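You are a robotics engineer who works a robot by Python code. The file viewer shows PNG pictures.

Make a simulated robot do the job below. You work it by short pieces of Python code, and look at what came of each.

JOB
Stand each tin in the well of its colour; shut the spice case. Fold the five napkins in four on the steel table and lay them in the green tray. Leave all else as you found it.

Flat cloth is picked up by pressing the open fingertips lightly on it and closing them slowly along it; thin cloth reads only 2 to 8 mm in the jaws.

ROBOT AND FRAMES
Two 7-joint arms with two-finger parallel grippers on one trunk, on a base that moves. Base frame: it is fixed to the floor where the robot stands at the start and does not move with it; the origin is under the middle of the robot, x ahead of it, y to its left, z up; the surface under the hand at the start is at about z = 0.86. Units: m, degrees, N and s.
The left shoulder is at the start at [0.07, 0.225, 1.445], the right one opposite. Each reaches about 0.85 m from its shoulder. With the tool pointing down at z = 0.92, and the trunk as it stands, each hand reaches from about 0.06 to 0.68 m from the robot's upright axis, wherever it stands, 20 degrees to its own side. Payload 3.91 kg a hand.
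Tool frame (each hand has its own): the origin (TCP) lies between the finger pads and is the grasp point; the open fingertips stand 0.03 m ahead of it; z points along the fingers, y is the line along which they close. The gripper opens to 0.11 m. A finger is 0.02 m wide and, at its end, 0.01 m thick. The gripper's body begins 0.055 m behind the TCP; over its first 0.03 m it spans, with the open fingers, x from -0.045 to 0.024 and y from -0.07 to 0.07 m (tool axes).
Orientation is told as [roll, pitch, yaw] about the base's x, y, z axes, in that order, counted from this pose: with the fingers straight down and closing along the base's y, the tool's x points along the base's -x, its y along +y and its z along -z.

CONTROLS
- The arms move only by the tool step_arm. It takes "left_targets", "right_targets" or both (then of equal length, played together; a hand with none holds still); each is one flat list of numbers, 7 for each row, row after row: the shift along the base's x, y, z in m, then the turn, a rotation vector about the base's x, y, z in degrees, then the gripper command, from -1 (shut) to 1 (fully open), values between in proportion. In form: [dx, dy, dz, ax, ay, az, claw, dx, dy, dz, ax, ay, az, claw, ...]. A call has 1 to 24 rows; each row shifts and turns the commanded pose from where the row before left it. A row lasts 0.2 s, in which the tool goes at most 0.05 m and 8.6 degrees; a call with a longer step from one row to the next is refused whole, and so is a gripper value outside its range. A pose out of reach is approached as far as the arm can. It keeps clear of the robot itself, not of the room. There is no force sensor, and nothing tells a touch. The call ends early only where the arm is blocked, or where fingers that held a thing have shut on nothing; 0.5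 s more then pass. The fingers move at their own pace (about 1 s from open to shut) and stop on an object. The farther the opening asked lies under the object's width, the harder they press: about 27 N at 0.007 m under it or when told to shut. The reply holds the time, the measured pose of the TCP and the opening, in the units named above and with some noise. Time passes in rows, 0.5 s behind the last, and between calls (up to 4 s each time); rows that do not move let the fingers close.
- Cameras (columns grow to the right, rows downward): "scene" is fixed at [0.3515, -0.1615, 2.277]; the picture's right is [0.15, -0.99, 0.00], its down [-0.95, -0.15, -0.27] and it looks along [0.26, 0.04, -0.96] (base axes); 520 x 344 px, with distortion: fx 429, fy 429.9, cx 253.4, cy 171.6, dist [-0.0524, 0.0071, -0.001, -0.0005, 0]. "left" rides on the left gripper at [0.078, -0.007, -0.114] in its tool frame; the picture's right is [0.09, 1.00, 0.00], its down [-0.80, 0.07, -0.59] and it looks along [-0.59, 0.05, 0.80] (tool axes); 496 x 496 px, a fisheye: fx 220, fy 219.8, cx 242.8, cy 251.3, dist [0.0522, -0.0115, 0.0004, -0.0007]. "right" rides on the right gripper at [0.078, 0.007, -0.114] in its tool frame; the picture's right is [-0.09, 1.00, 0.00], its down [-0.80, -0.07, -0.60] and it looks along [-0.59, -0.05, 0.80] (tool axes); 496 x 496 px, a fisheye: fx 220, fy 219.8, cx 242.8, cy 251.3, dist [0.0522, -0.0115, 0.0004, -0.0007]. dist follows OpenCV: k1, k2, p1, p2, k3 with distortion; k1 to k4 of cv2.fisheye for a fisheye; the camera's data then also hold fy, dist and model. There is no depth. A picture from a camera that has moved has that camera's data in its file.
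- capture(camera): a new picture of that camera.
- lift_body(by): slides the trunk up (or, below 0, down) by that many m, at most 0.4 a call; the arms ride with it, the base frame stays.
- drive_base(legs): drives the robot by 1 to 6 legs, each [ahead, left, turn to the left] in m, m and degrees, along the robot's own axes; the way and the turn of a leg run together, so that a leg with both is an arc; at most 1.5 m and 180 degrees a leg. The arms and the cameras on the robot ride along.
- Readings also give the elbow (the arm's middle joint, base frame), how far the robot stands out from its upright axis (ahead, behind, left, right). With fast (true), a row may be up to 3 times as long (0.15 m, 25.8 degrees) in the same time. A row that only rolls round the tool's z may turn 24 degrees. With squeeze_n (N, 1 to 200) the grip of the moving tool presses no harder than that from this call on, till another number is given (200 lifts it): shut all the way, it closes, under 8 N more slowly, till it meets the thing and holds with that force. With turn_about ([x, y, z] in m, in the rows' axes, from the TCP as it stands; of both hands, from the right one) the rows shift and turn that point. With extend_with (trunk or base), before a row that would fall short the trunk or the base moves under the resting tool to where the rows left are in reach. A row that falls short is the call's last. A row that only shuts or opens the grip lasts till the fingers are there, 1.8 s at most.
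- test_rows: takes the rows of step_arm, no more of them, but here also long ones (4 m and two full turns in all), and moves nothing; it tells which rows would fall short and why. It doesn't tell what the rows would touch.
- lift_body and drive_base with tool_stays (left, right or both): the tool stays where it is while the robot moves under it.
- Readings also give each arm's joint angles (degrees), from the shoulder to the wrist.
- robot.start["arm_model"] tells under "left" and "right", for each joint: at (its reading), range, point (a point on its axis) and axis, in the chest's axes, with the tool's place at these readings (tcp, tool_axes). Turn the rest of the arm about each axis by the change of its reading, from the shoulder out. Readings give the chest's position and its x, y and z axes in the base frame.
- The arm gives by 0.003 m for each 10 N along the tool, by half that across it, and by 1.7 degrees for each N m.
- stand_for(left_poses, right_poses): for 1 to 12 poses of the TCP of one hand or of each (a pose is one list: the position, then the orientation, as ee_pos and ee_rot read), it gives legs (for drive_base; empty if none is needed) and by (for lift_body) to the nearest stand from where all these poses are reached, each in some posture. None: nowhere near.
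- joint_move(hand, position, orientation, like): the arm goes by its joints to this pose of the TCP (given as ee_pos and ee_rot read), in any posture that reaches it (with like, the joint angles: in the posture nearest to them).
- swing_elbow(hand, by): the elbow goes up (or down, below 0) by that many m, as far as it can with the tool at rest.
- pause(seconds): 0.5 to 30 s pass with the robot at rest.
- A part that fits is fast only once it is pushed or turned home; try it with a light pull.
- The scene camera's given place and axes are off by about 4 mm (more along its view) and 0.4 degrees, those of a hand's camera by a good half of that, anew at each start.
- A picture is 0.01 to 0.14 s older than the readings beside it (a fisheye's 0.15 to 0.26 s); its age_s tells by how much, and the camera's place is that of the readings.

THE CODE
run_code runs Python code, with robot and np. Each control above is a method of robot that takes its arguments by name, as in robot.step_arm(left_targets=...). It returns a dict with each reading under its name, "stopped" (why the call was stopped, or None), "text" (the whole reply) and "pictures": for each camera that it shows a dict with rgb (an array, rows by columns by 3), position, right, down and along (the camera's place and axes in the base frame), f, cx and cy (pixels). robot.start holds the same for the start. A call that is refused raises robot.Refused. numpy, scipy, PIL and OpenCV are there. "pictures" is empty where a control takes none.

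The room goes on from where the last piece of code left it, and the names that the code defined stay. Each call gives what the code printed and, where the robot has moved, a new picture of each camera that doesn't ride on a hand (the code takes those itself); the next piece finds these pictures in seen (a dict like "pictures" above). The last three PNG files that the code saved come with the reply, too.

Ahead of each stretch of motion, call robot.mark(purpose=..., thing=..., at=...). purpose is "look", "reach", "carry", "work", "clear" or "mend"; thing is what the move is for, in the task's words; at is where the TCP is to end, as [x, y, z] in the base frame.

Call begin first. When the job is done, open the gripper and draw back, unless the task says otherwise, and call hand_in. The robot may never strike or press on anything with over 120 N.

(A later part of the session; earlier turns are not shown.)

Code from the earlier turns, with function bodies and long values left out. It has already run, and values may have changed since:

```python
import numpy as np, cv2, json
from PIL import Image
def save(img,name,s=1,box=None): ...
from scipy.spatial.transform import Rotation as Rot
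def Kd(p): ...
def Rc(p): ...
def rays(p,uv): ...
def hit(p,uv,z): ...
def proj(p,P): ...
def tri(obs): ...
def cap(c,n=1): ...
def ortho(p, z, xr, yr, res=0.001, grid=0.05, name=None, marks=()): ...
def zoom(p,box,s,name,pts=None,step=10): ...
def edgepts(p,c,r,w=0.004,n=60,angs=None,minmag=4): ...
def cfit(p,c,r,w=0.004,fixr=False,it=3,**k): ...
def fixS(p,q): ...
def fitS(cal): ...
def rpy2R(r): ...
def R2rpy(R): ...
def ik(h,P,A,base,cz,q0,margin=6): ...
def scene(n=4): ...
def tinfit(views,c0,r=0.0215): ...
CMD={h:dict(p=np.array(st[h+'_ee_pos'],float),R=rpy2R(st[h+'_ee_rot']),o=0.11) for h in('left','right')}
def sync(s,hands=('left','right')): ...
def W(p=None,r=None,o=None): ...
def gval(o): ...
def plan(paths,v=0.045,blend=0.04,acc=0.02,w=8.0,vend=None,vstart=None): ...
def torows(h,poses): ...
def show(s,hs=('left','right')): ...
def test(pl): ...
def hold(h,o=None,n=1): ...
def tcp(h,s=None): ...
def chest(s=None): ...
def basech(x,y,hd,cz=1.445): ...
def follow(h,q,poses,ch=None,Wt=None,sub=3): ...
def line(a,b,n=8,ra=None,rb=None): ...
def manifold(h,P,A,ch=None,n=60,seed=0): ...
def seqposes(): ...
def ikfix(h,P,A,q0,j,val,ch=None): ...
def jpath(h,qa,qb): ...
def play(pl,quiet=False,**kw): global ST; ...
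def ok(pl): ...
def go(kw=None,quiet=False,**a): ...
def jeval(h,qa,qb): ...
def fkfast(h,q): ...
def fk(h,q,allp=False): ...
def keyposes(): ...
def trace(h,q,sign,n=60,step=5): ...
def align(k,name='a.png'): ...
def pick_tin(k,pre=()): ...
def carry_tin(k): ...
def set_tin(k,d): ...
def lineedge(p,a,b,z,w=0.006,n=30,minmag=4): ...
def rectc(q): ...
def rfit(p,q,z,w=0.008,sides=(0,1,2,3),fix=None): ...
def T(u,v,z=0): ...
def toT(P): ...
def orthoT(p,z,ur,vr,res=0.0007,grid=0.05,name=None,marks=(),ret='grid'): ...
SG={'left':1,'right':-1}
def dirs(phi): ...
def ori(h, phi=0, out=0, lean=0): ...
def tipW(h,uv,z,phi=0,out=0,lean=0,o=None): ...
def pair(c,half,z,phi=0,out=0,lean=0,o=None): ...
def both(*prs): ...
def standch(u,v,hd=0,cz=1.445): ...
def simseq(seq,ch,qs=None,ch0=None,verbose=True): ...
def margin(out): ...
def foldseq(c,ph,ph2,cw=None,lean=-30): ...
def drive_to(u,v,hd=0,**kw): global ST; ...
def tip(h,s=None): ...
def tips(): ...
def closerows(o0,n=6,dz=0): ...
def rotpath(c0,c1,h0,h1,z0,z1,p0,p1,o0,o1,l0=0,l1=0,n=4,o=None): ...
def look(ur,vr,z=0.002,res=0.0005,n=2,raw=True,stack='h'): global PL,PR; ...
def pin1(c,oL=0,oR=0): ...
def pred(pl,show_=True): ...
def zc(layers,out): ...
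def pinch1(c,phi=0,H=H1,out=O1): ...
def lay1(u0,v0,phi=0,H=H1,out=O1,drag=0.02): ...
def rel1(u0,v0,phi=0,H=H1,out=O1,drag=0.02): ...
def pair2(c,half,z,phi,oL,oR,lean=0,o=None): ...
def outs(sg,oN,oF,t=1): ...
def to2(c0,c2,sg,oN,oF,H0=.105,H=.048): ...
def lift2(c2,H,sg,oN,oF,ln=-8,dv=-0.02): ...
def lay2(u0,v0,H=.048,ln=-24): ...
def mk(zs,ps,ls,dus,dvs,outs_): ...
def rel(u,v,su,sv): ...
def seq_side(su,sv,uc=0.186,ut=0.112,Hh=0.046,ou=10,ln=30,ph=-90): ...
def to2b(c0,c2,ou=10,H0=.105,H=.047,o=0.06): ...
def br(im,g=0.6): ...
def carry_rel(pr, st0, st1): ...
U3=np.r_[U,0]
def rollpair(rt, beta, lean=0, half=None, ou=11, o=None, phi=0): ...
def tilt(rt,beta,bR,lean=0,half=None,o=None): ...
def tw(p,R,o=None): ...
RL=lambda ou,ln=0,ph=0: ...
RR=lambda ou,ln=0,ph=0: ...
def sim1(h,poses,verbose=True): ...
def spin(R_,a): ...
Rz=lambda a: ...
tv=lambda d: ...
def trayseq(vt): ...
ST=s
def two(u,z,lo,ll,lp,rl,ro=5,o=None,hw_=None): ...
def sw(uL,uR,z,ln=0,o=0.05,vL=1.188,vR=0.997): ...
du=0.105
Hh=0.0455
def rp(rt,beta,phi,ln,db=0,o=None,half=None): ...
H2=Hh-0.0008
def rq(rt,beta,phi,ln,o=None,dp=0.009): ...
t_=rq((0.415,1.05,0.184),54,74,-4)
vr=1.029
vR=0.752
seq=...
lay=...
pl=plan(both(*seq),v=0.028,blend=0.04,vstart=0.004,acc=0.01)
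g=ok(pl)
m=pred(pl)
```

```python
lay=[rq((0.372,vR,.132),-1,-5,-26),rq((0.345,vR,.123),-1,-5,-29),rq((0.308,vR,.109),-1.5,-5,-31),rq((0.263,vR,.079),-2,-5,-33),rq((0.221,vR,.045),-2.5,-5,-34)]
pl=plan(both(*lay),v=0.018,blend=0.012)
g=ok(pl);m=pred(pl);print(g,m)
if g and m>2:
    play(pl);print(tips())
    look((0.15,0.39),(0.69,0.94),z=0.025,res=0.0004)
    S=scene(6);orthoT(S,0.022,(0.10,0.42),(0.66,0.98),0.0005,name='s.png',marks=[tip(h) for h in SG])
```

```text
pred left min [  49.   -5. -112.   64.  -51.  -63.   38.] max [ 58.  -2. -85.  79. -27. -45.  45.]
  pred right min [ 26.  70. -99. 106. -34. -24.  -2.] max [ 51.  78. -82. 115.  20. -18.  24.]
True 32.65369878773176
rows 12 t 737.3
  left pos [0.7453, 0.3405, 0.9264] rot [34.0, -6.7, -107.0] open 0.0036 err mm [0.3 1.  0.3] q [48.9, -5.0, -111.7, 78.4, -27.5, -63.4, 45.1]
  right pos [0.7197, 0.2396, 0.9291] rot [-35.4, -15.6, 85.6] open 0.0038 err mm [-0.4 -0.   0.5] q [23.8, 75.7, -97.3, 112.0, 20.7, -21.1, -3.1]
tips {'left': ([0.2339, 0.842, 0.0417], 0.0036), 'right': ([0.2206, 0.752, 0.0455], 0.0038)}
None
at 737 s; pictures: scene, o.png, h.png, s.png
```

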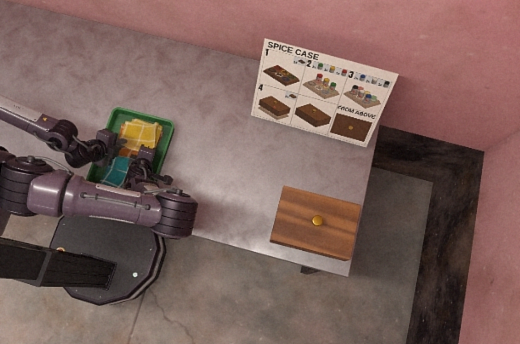

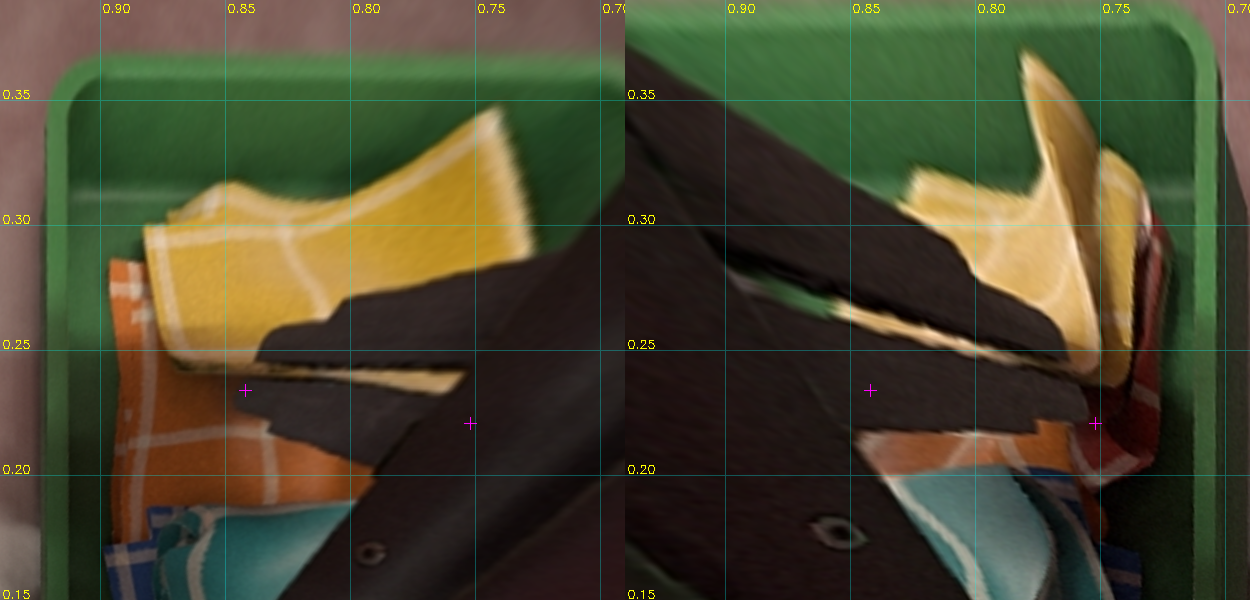

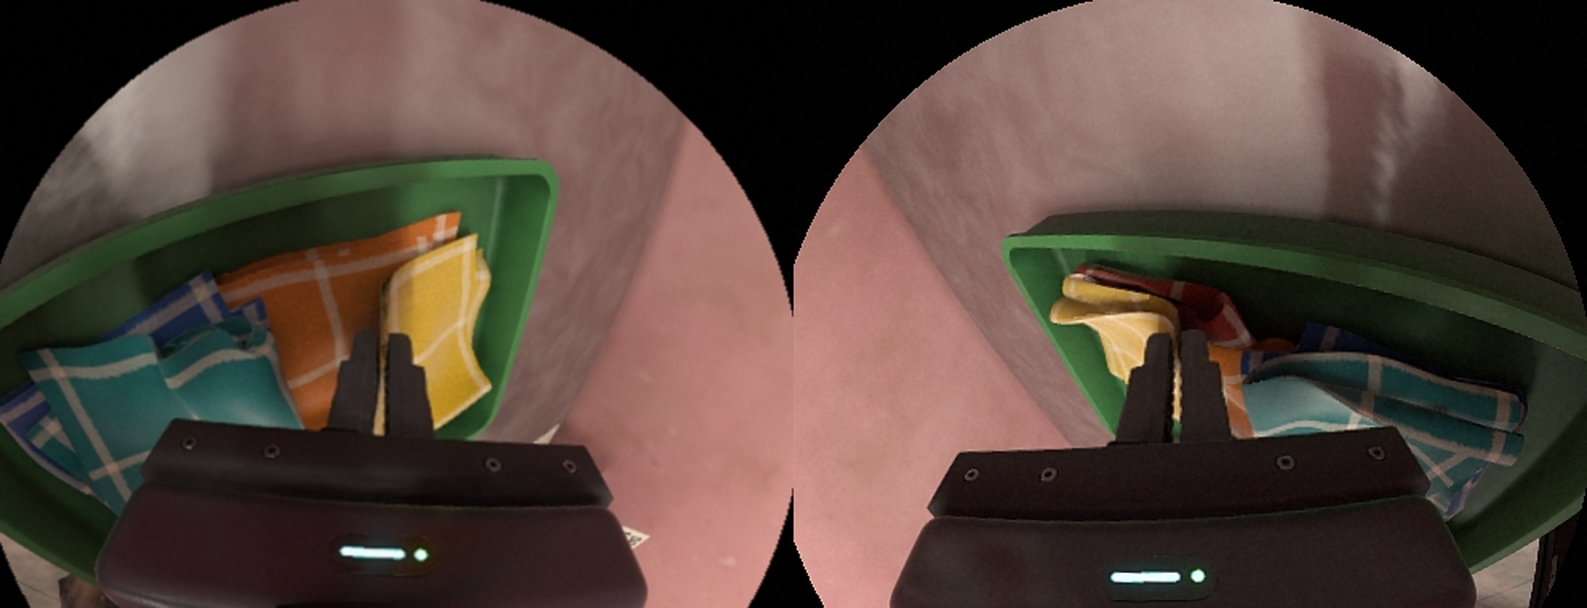

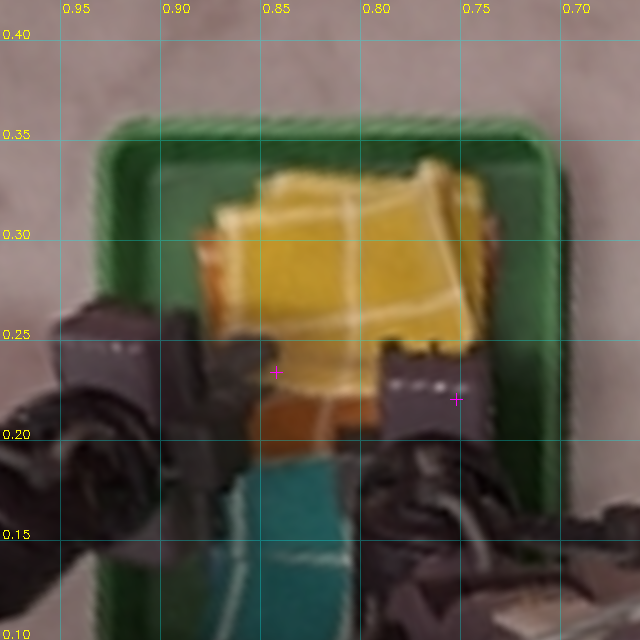

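```python
go(**both(rq((0.213,vR,.04),-0.5,-5,-40)),v=0.01,quiet=True)
robot.mark(purpose='clear',thing='yellow napkin',at=[float(x) for x in T(0.15,vR+0.045,0.13)])
play({h:[(CMD[h]['p']+[0,0,0.003],CMD[h]['R'],0.02)] for h in SG},True)
seq=[rq((0.198,vR,.051),-3,-5,-40,0.02),rq((0.178,vR,.062),-4,-5,-38,0.02),rq((0.18,vR-0.005,.105),-4,-5,-24,0.03)]
pl=plan(both(*seq),v=0.018,blend=0.012)
g=ok(pl);m=pred(pl);print(g,m)
if g and m>2:
    play(pl);print(tips())
    look((0.12,0.39),(0.69,0.94),z=0.025,res=0.0004)
    S=scene(6);orthoT(S,0.022,(0.0,0.42),(0.66,0.98),0.0005,name='s.png',marks=[tip(h) for h in SG])
```

```text
pred left min [  33.   -8. -120.   80.  -48.  -76.   37.] max [ 51.  -1. -84.  88. -20. -69.  46.]
  pred right min [  18.   74. -101.  111.    1.  -21.  -10.] max [ 28.  90. -93. 126.  35. -19.   7.]
True 35.982988905646785
rows 6 t 741.7
  left pos [0.7084, 0.3381, 0.9899] rot [23.8, -6.3, -105.5] open 0.0306 err mm [ 1.8  0.5 -0.4] q [32.4, -1.8, -84.3, 87.8, -48.4, -76.5, 37.5]
  right pos [0.6832, 0.2372, 0.9911] rot [-25.2, -18.2, 83.7] open 0.0297 err mm [ 0.2 -0.1  0.3] q [26.7, 90.8, -92.8, 126.7, 2.7, -19.6, 6.3]
tips {'left': ([0.193, 0.8367, 0.1026], 0.0306), 'right': ([0.1802, 0.7471, 0.1053], 0.0297)}
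None
at 742 s; pictures: scene, o.png, h.png, s.png
```

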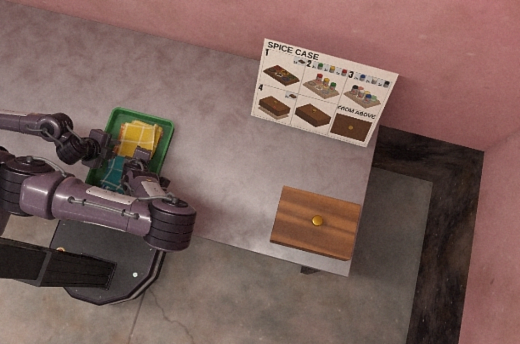

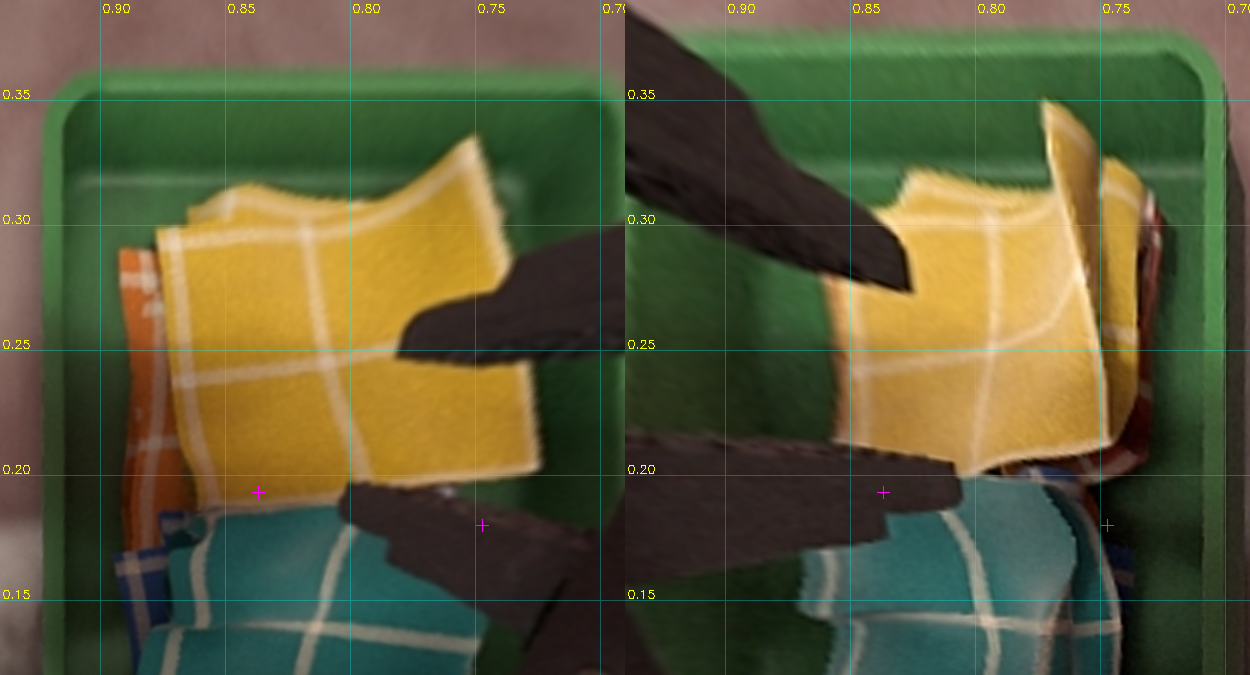

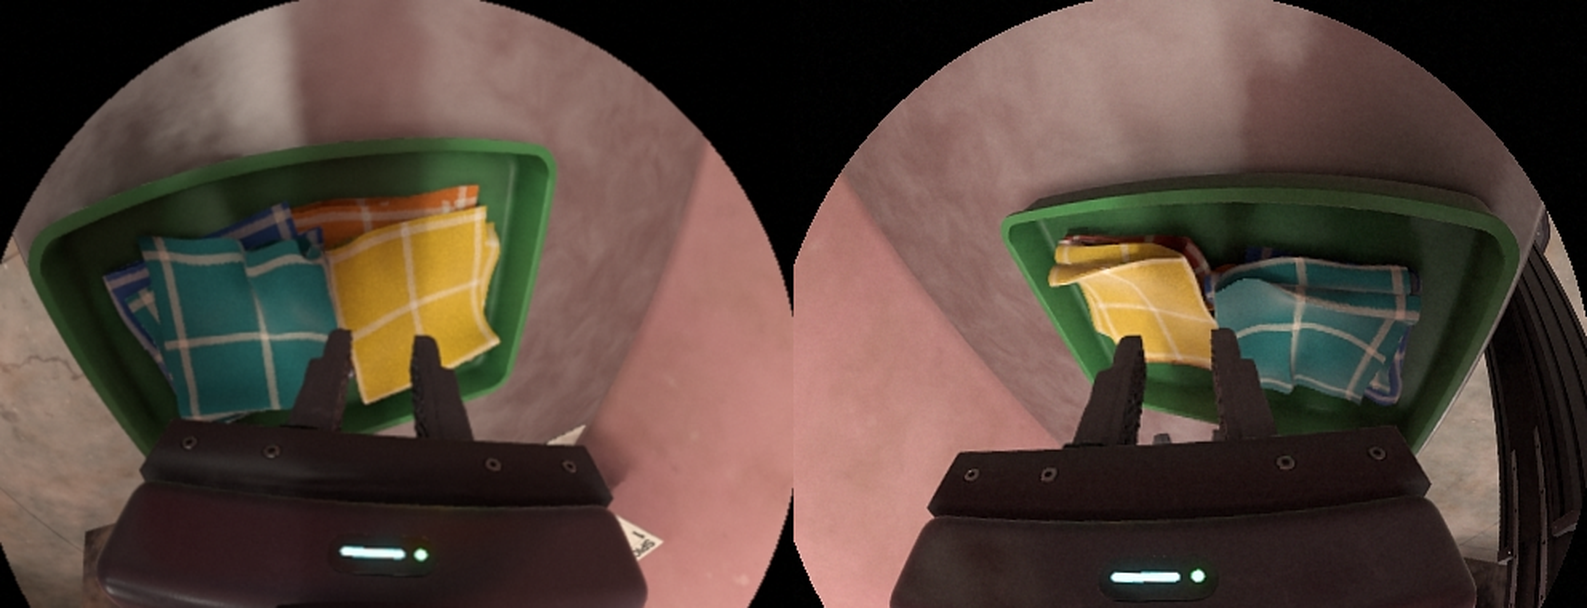

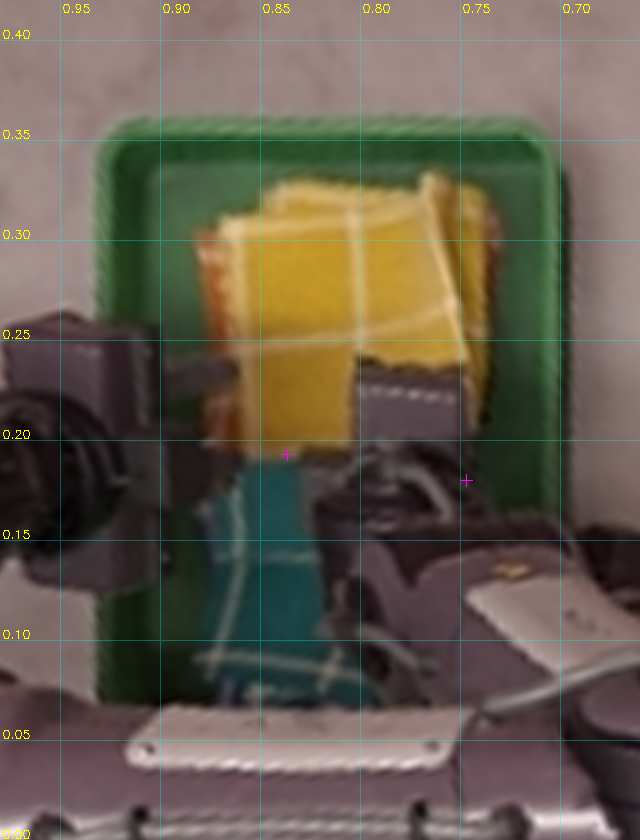

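```python
PL=cap('left',6);PR=cap('right',6);S=scene(8)
Image.fromarray(br(zoom(PL,(190,105,330,265),6,None),0.7)).save('h.png')
Image.fromarray(br(zoom(PR,(145,130,285,245),7,None),0.7)).save('o.png')
Image.fromarray(br(zoom(S,(105,108,175,168),14,None),0.8)).save('s.png')
```

```text
at 742 s; pictures: h.png, o.png, s.png
```

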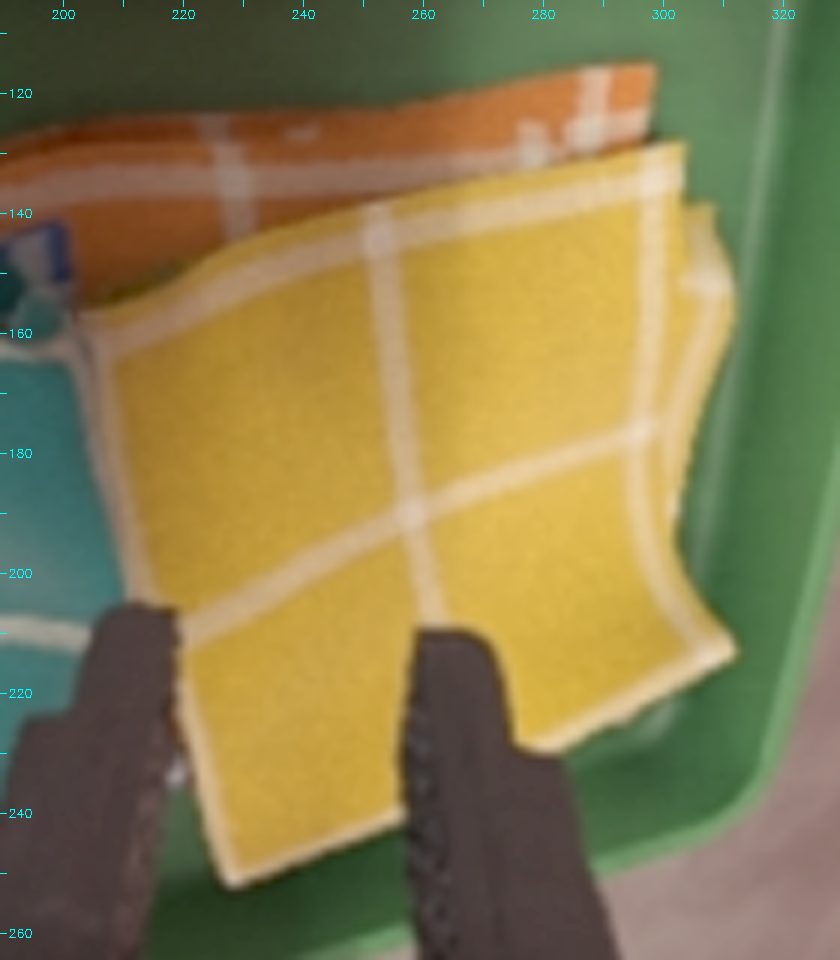

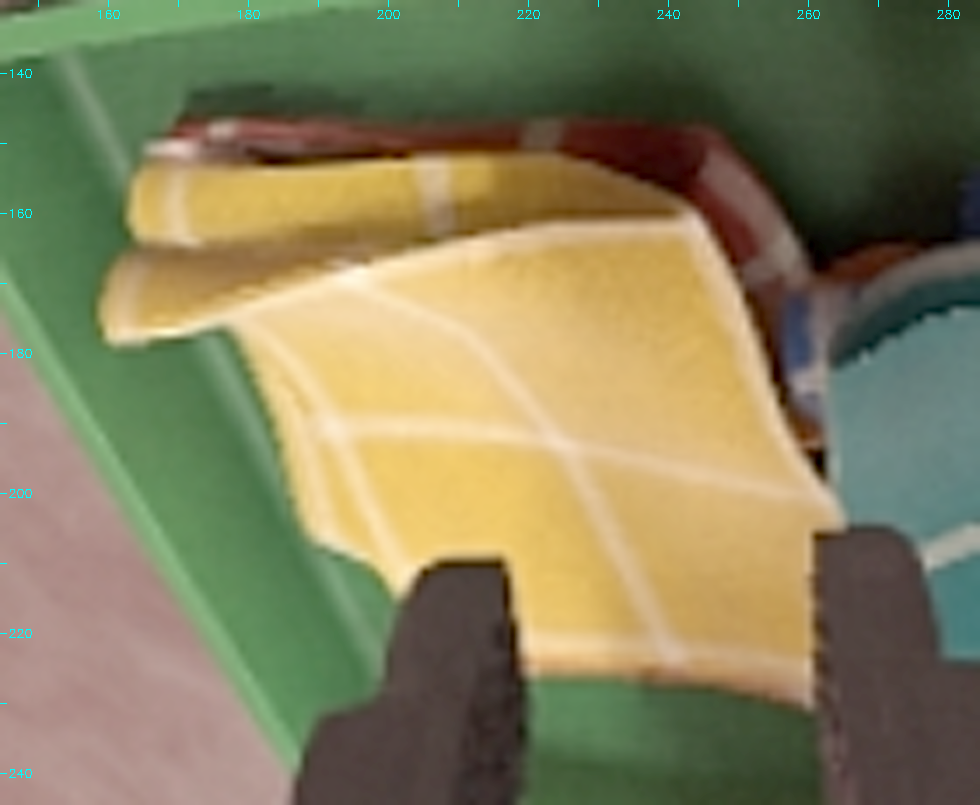

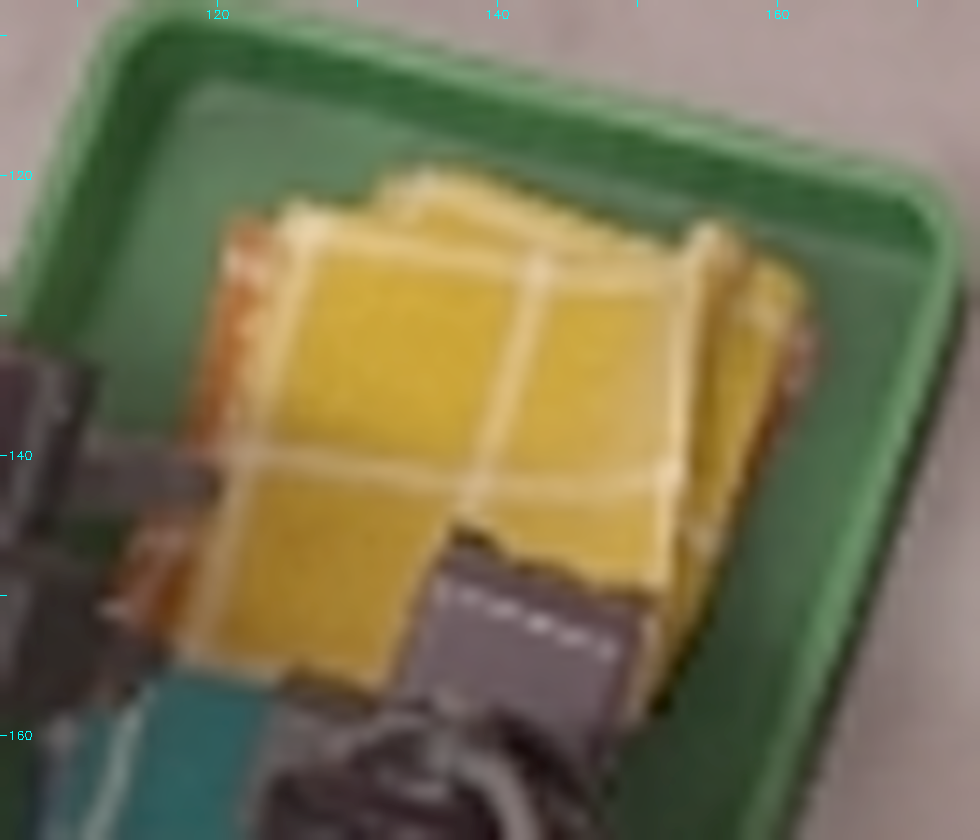

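```python
P3={'tube top':[(PL,(311.5,213)),(PR,(161,178.3)),(S,(155,123.5))],
'tube mid':[(PL,(268,235)),(PR,(193,168)),(S,(152.3,141.3))],
'centre corner':[(PL,(228,251.5)),(PR,(243,160.5))],
'top cross':[(PL,(298.5,134)),(S,(126.5,124.3))],
'2nd cross':[(PL,(307,151)),(S,(135,121))],
'mid cross':[(PL,(258,190)),(PR,(225,193)),(S,(138.6,142.5))],
'hem cross':[(PL,(296.5,176.5)),(PR,(192,190.5)),(S,(143,126.7))],
'left cross':[(PL,(252.5,144)),(PR,(241,223)),(S,(122,140))],
'low tube':[(PR,(169,158)),(S,(159,129.5))]}
for k,o in P3.items():
    X,res=tri(o);print(k,toT(X).round(3),np.array(res).tolist())
```

```text
tube top [0.327 0.762 0.037] [[2.4, 0.5], [1.7, -0.9], [-0.0, 0.3]]
tube mid [0.261 0.746 0.041] [[5.1, 0.5], [4.8, 0.5], [0.5, 0.7]]
centre corner [0.202 0.738 0.038] [[2.6, 0.3], [3.5, -0.3]]
top cross [0.307 0.867 0.009] [[1.4, -0.6], [0.2, 0.5]]
2nd cross [0.326 0.842 0.006] [[2.0, -0.8], [0.2, 0.8]]
mid cross [0.253 0.802 0.015] [[2.6, 0.5], [2.3, -0.4], [0.0, 0.0]]
hem cross [0.314 0.807 0.009] [[2.8, 0.2], [1.9, -0.2], [0.2, 0.4]]
left cross [0.247 0.861 0.013] [[3.0, -0.1], [1.6, 0.1], [0.2, 0.3]]
low tube [0.316 0.744 0.022] [[0.8, 1.4], [0.6, -0.0]]
at 742 s; pictures: none, as the robot has not moved
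```

```python
robot.mark(purpose='clear',thing='napkins in the green tray (draw back)',at=[float(x) for x in T(0.07,1.08,0.24)])
pa={'left':[tipW('left',(0.20,0.92),0.18,-3,8,-22,0.08),tipW('left',(0.21,1.20),0.21,0,8,-22,0.11)],'right':[tipW('right',(0.19,0.77),0.18,-3,14,-22,0.08),tipW('right',(0.21,0.95),0.21,0,12,-22,0.11)]}
pl=plan(pa,v=0.04,blend=0.05);g=ok(pl);m=pred(pl);print(g,m)
if g and m>2:
    play(pl,True)
    drive_to(-0.27,1.02,0)
    print(tips())
    S=scene(8)
    orthoT(S,0.018,(-0.02,0.40),(0.66,0.98),0.0005,name='s.png')
    S0=robot.start['pictures']['scene']['rgb']
    Image.fromarray(np.vstack([cv2.resize(S0,None,fx=2,fy=2,interpolation=cv2.INTER_CUBIC),cv2.resize(S['rgb'],None,fx=2,fy=2,interpolation=cv2.INTER_CUBIC)])).save('o.png')
    PR=cap('right',4);save(br(PR['rgb'][:300,60:440],0.8),'h.png',3)
```

```text
pred left min [-29. -41. -81.  91. -77. -95. -68.] max [ 30.   6.  29. 141. -52. -78.  37.]
  pred right min [ 28.  43. -91. 129. -81. -52.   8.] max [ 49.  94. -76. 142.  -2. -22.  76.]
True 2.8658065590642536
base [-0.271  1.02 ] 0.10000000000000053 None t 749.1
tips {'left': ([0.0583, 1.2035, 0.2099], 0.1085), 'right': ([0.0575, 0.9533, 0.2108], 0.11)}
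None
at 749 s; pictures: scene, s.png, o.png, h.png
```

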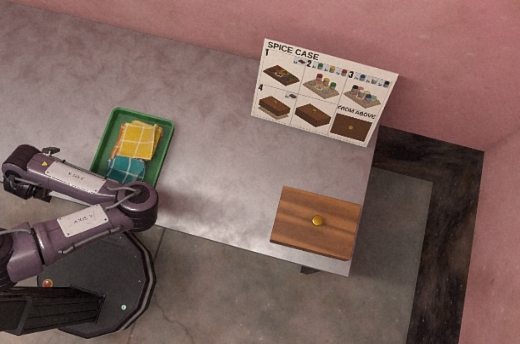

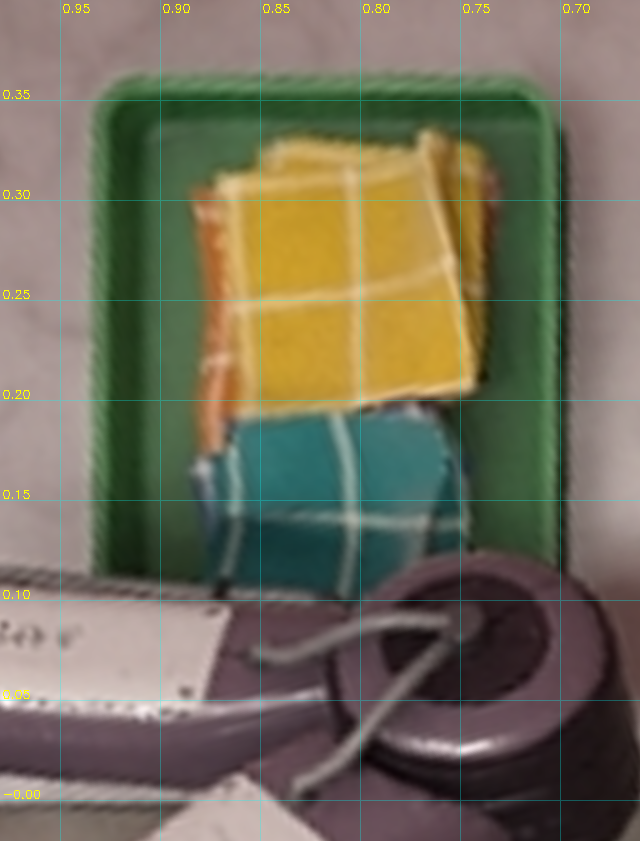

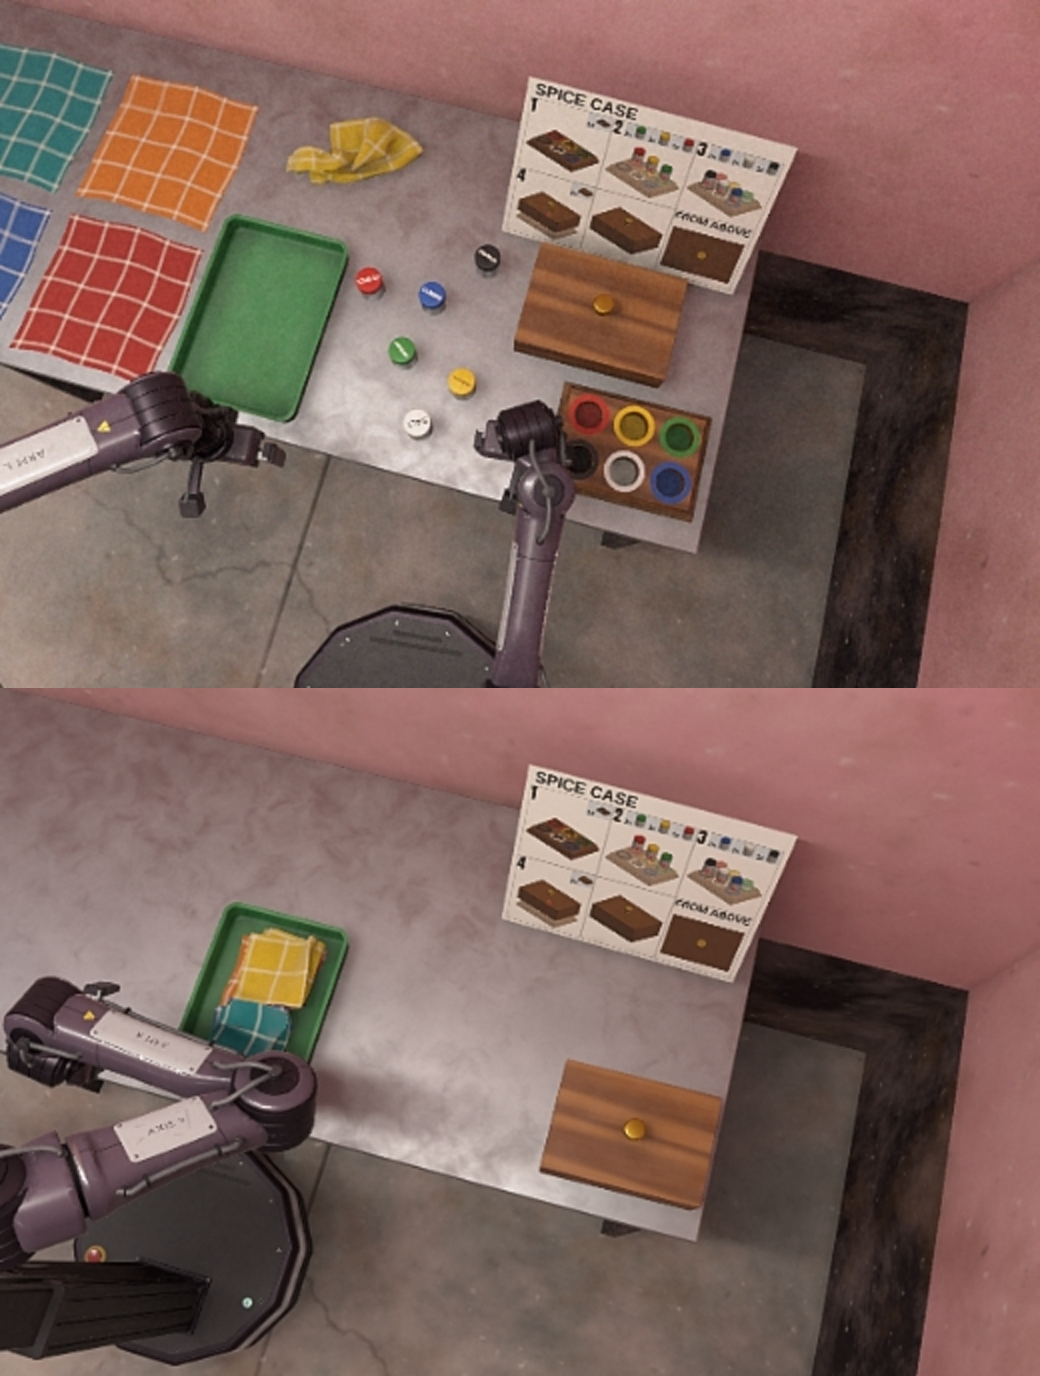

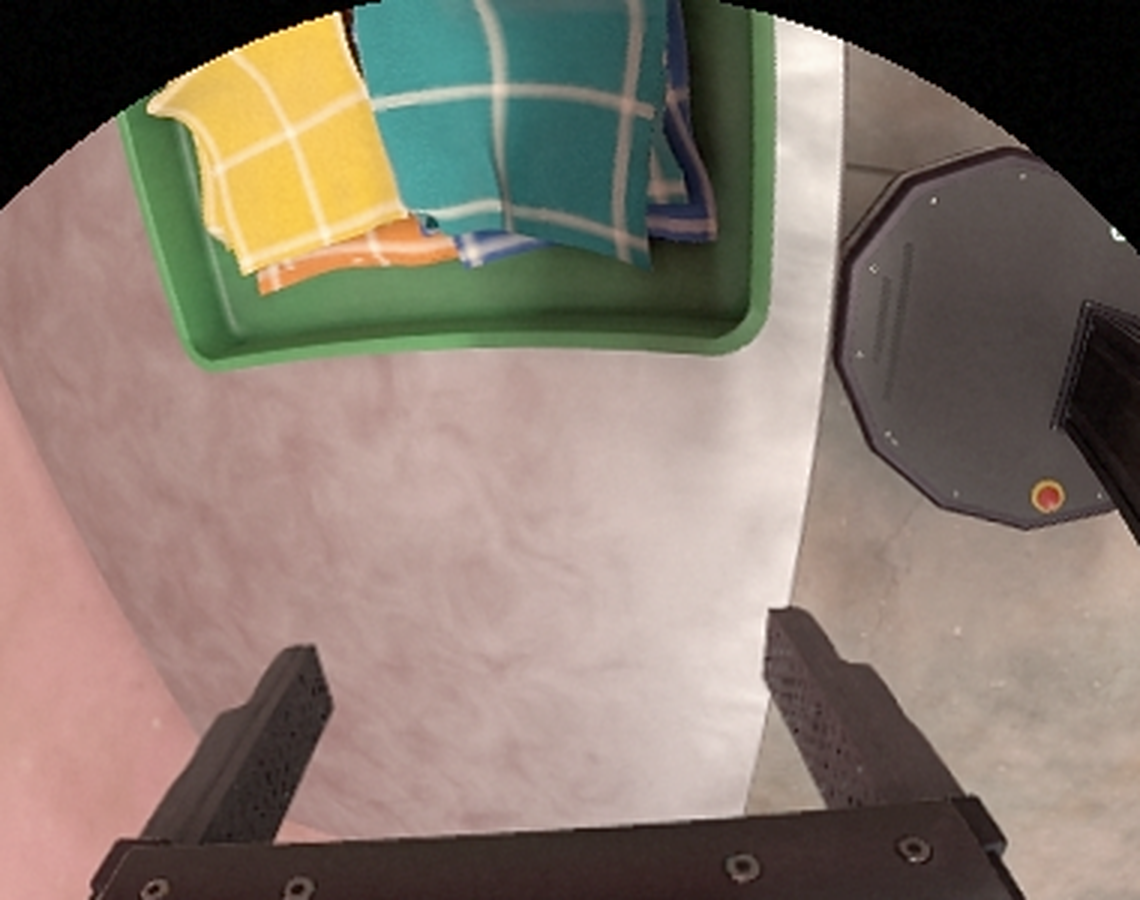

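```python
PL=cap('left',3);save(br(PL['rgb'],0.8),'h.png',1.8);print([ST[h+'_joint angles'] for h in SG],[ST[h+'_elbow'] for h in SG])
```

```text
[[-37.8, -3.6, -11.2, 143.7, 30.8, -83.4, -118.0], [55.5, 44.7, -83.7, 136.2, -76.5, -50.9, 76.7]] [[0.204, 0.777, 1.198], [0.491, 0.118, 1.319]]
at 749 s; pictures: h.png
```

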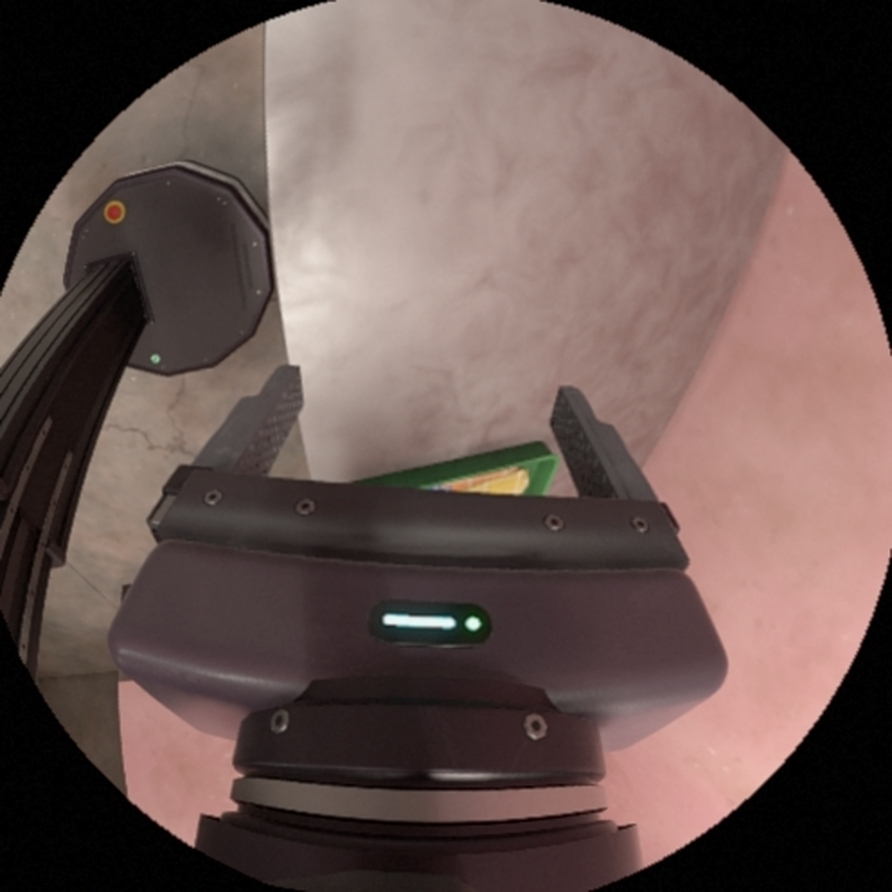

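Request:
hand_in()

```text
Handed in.
```

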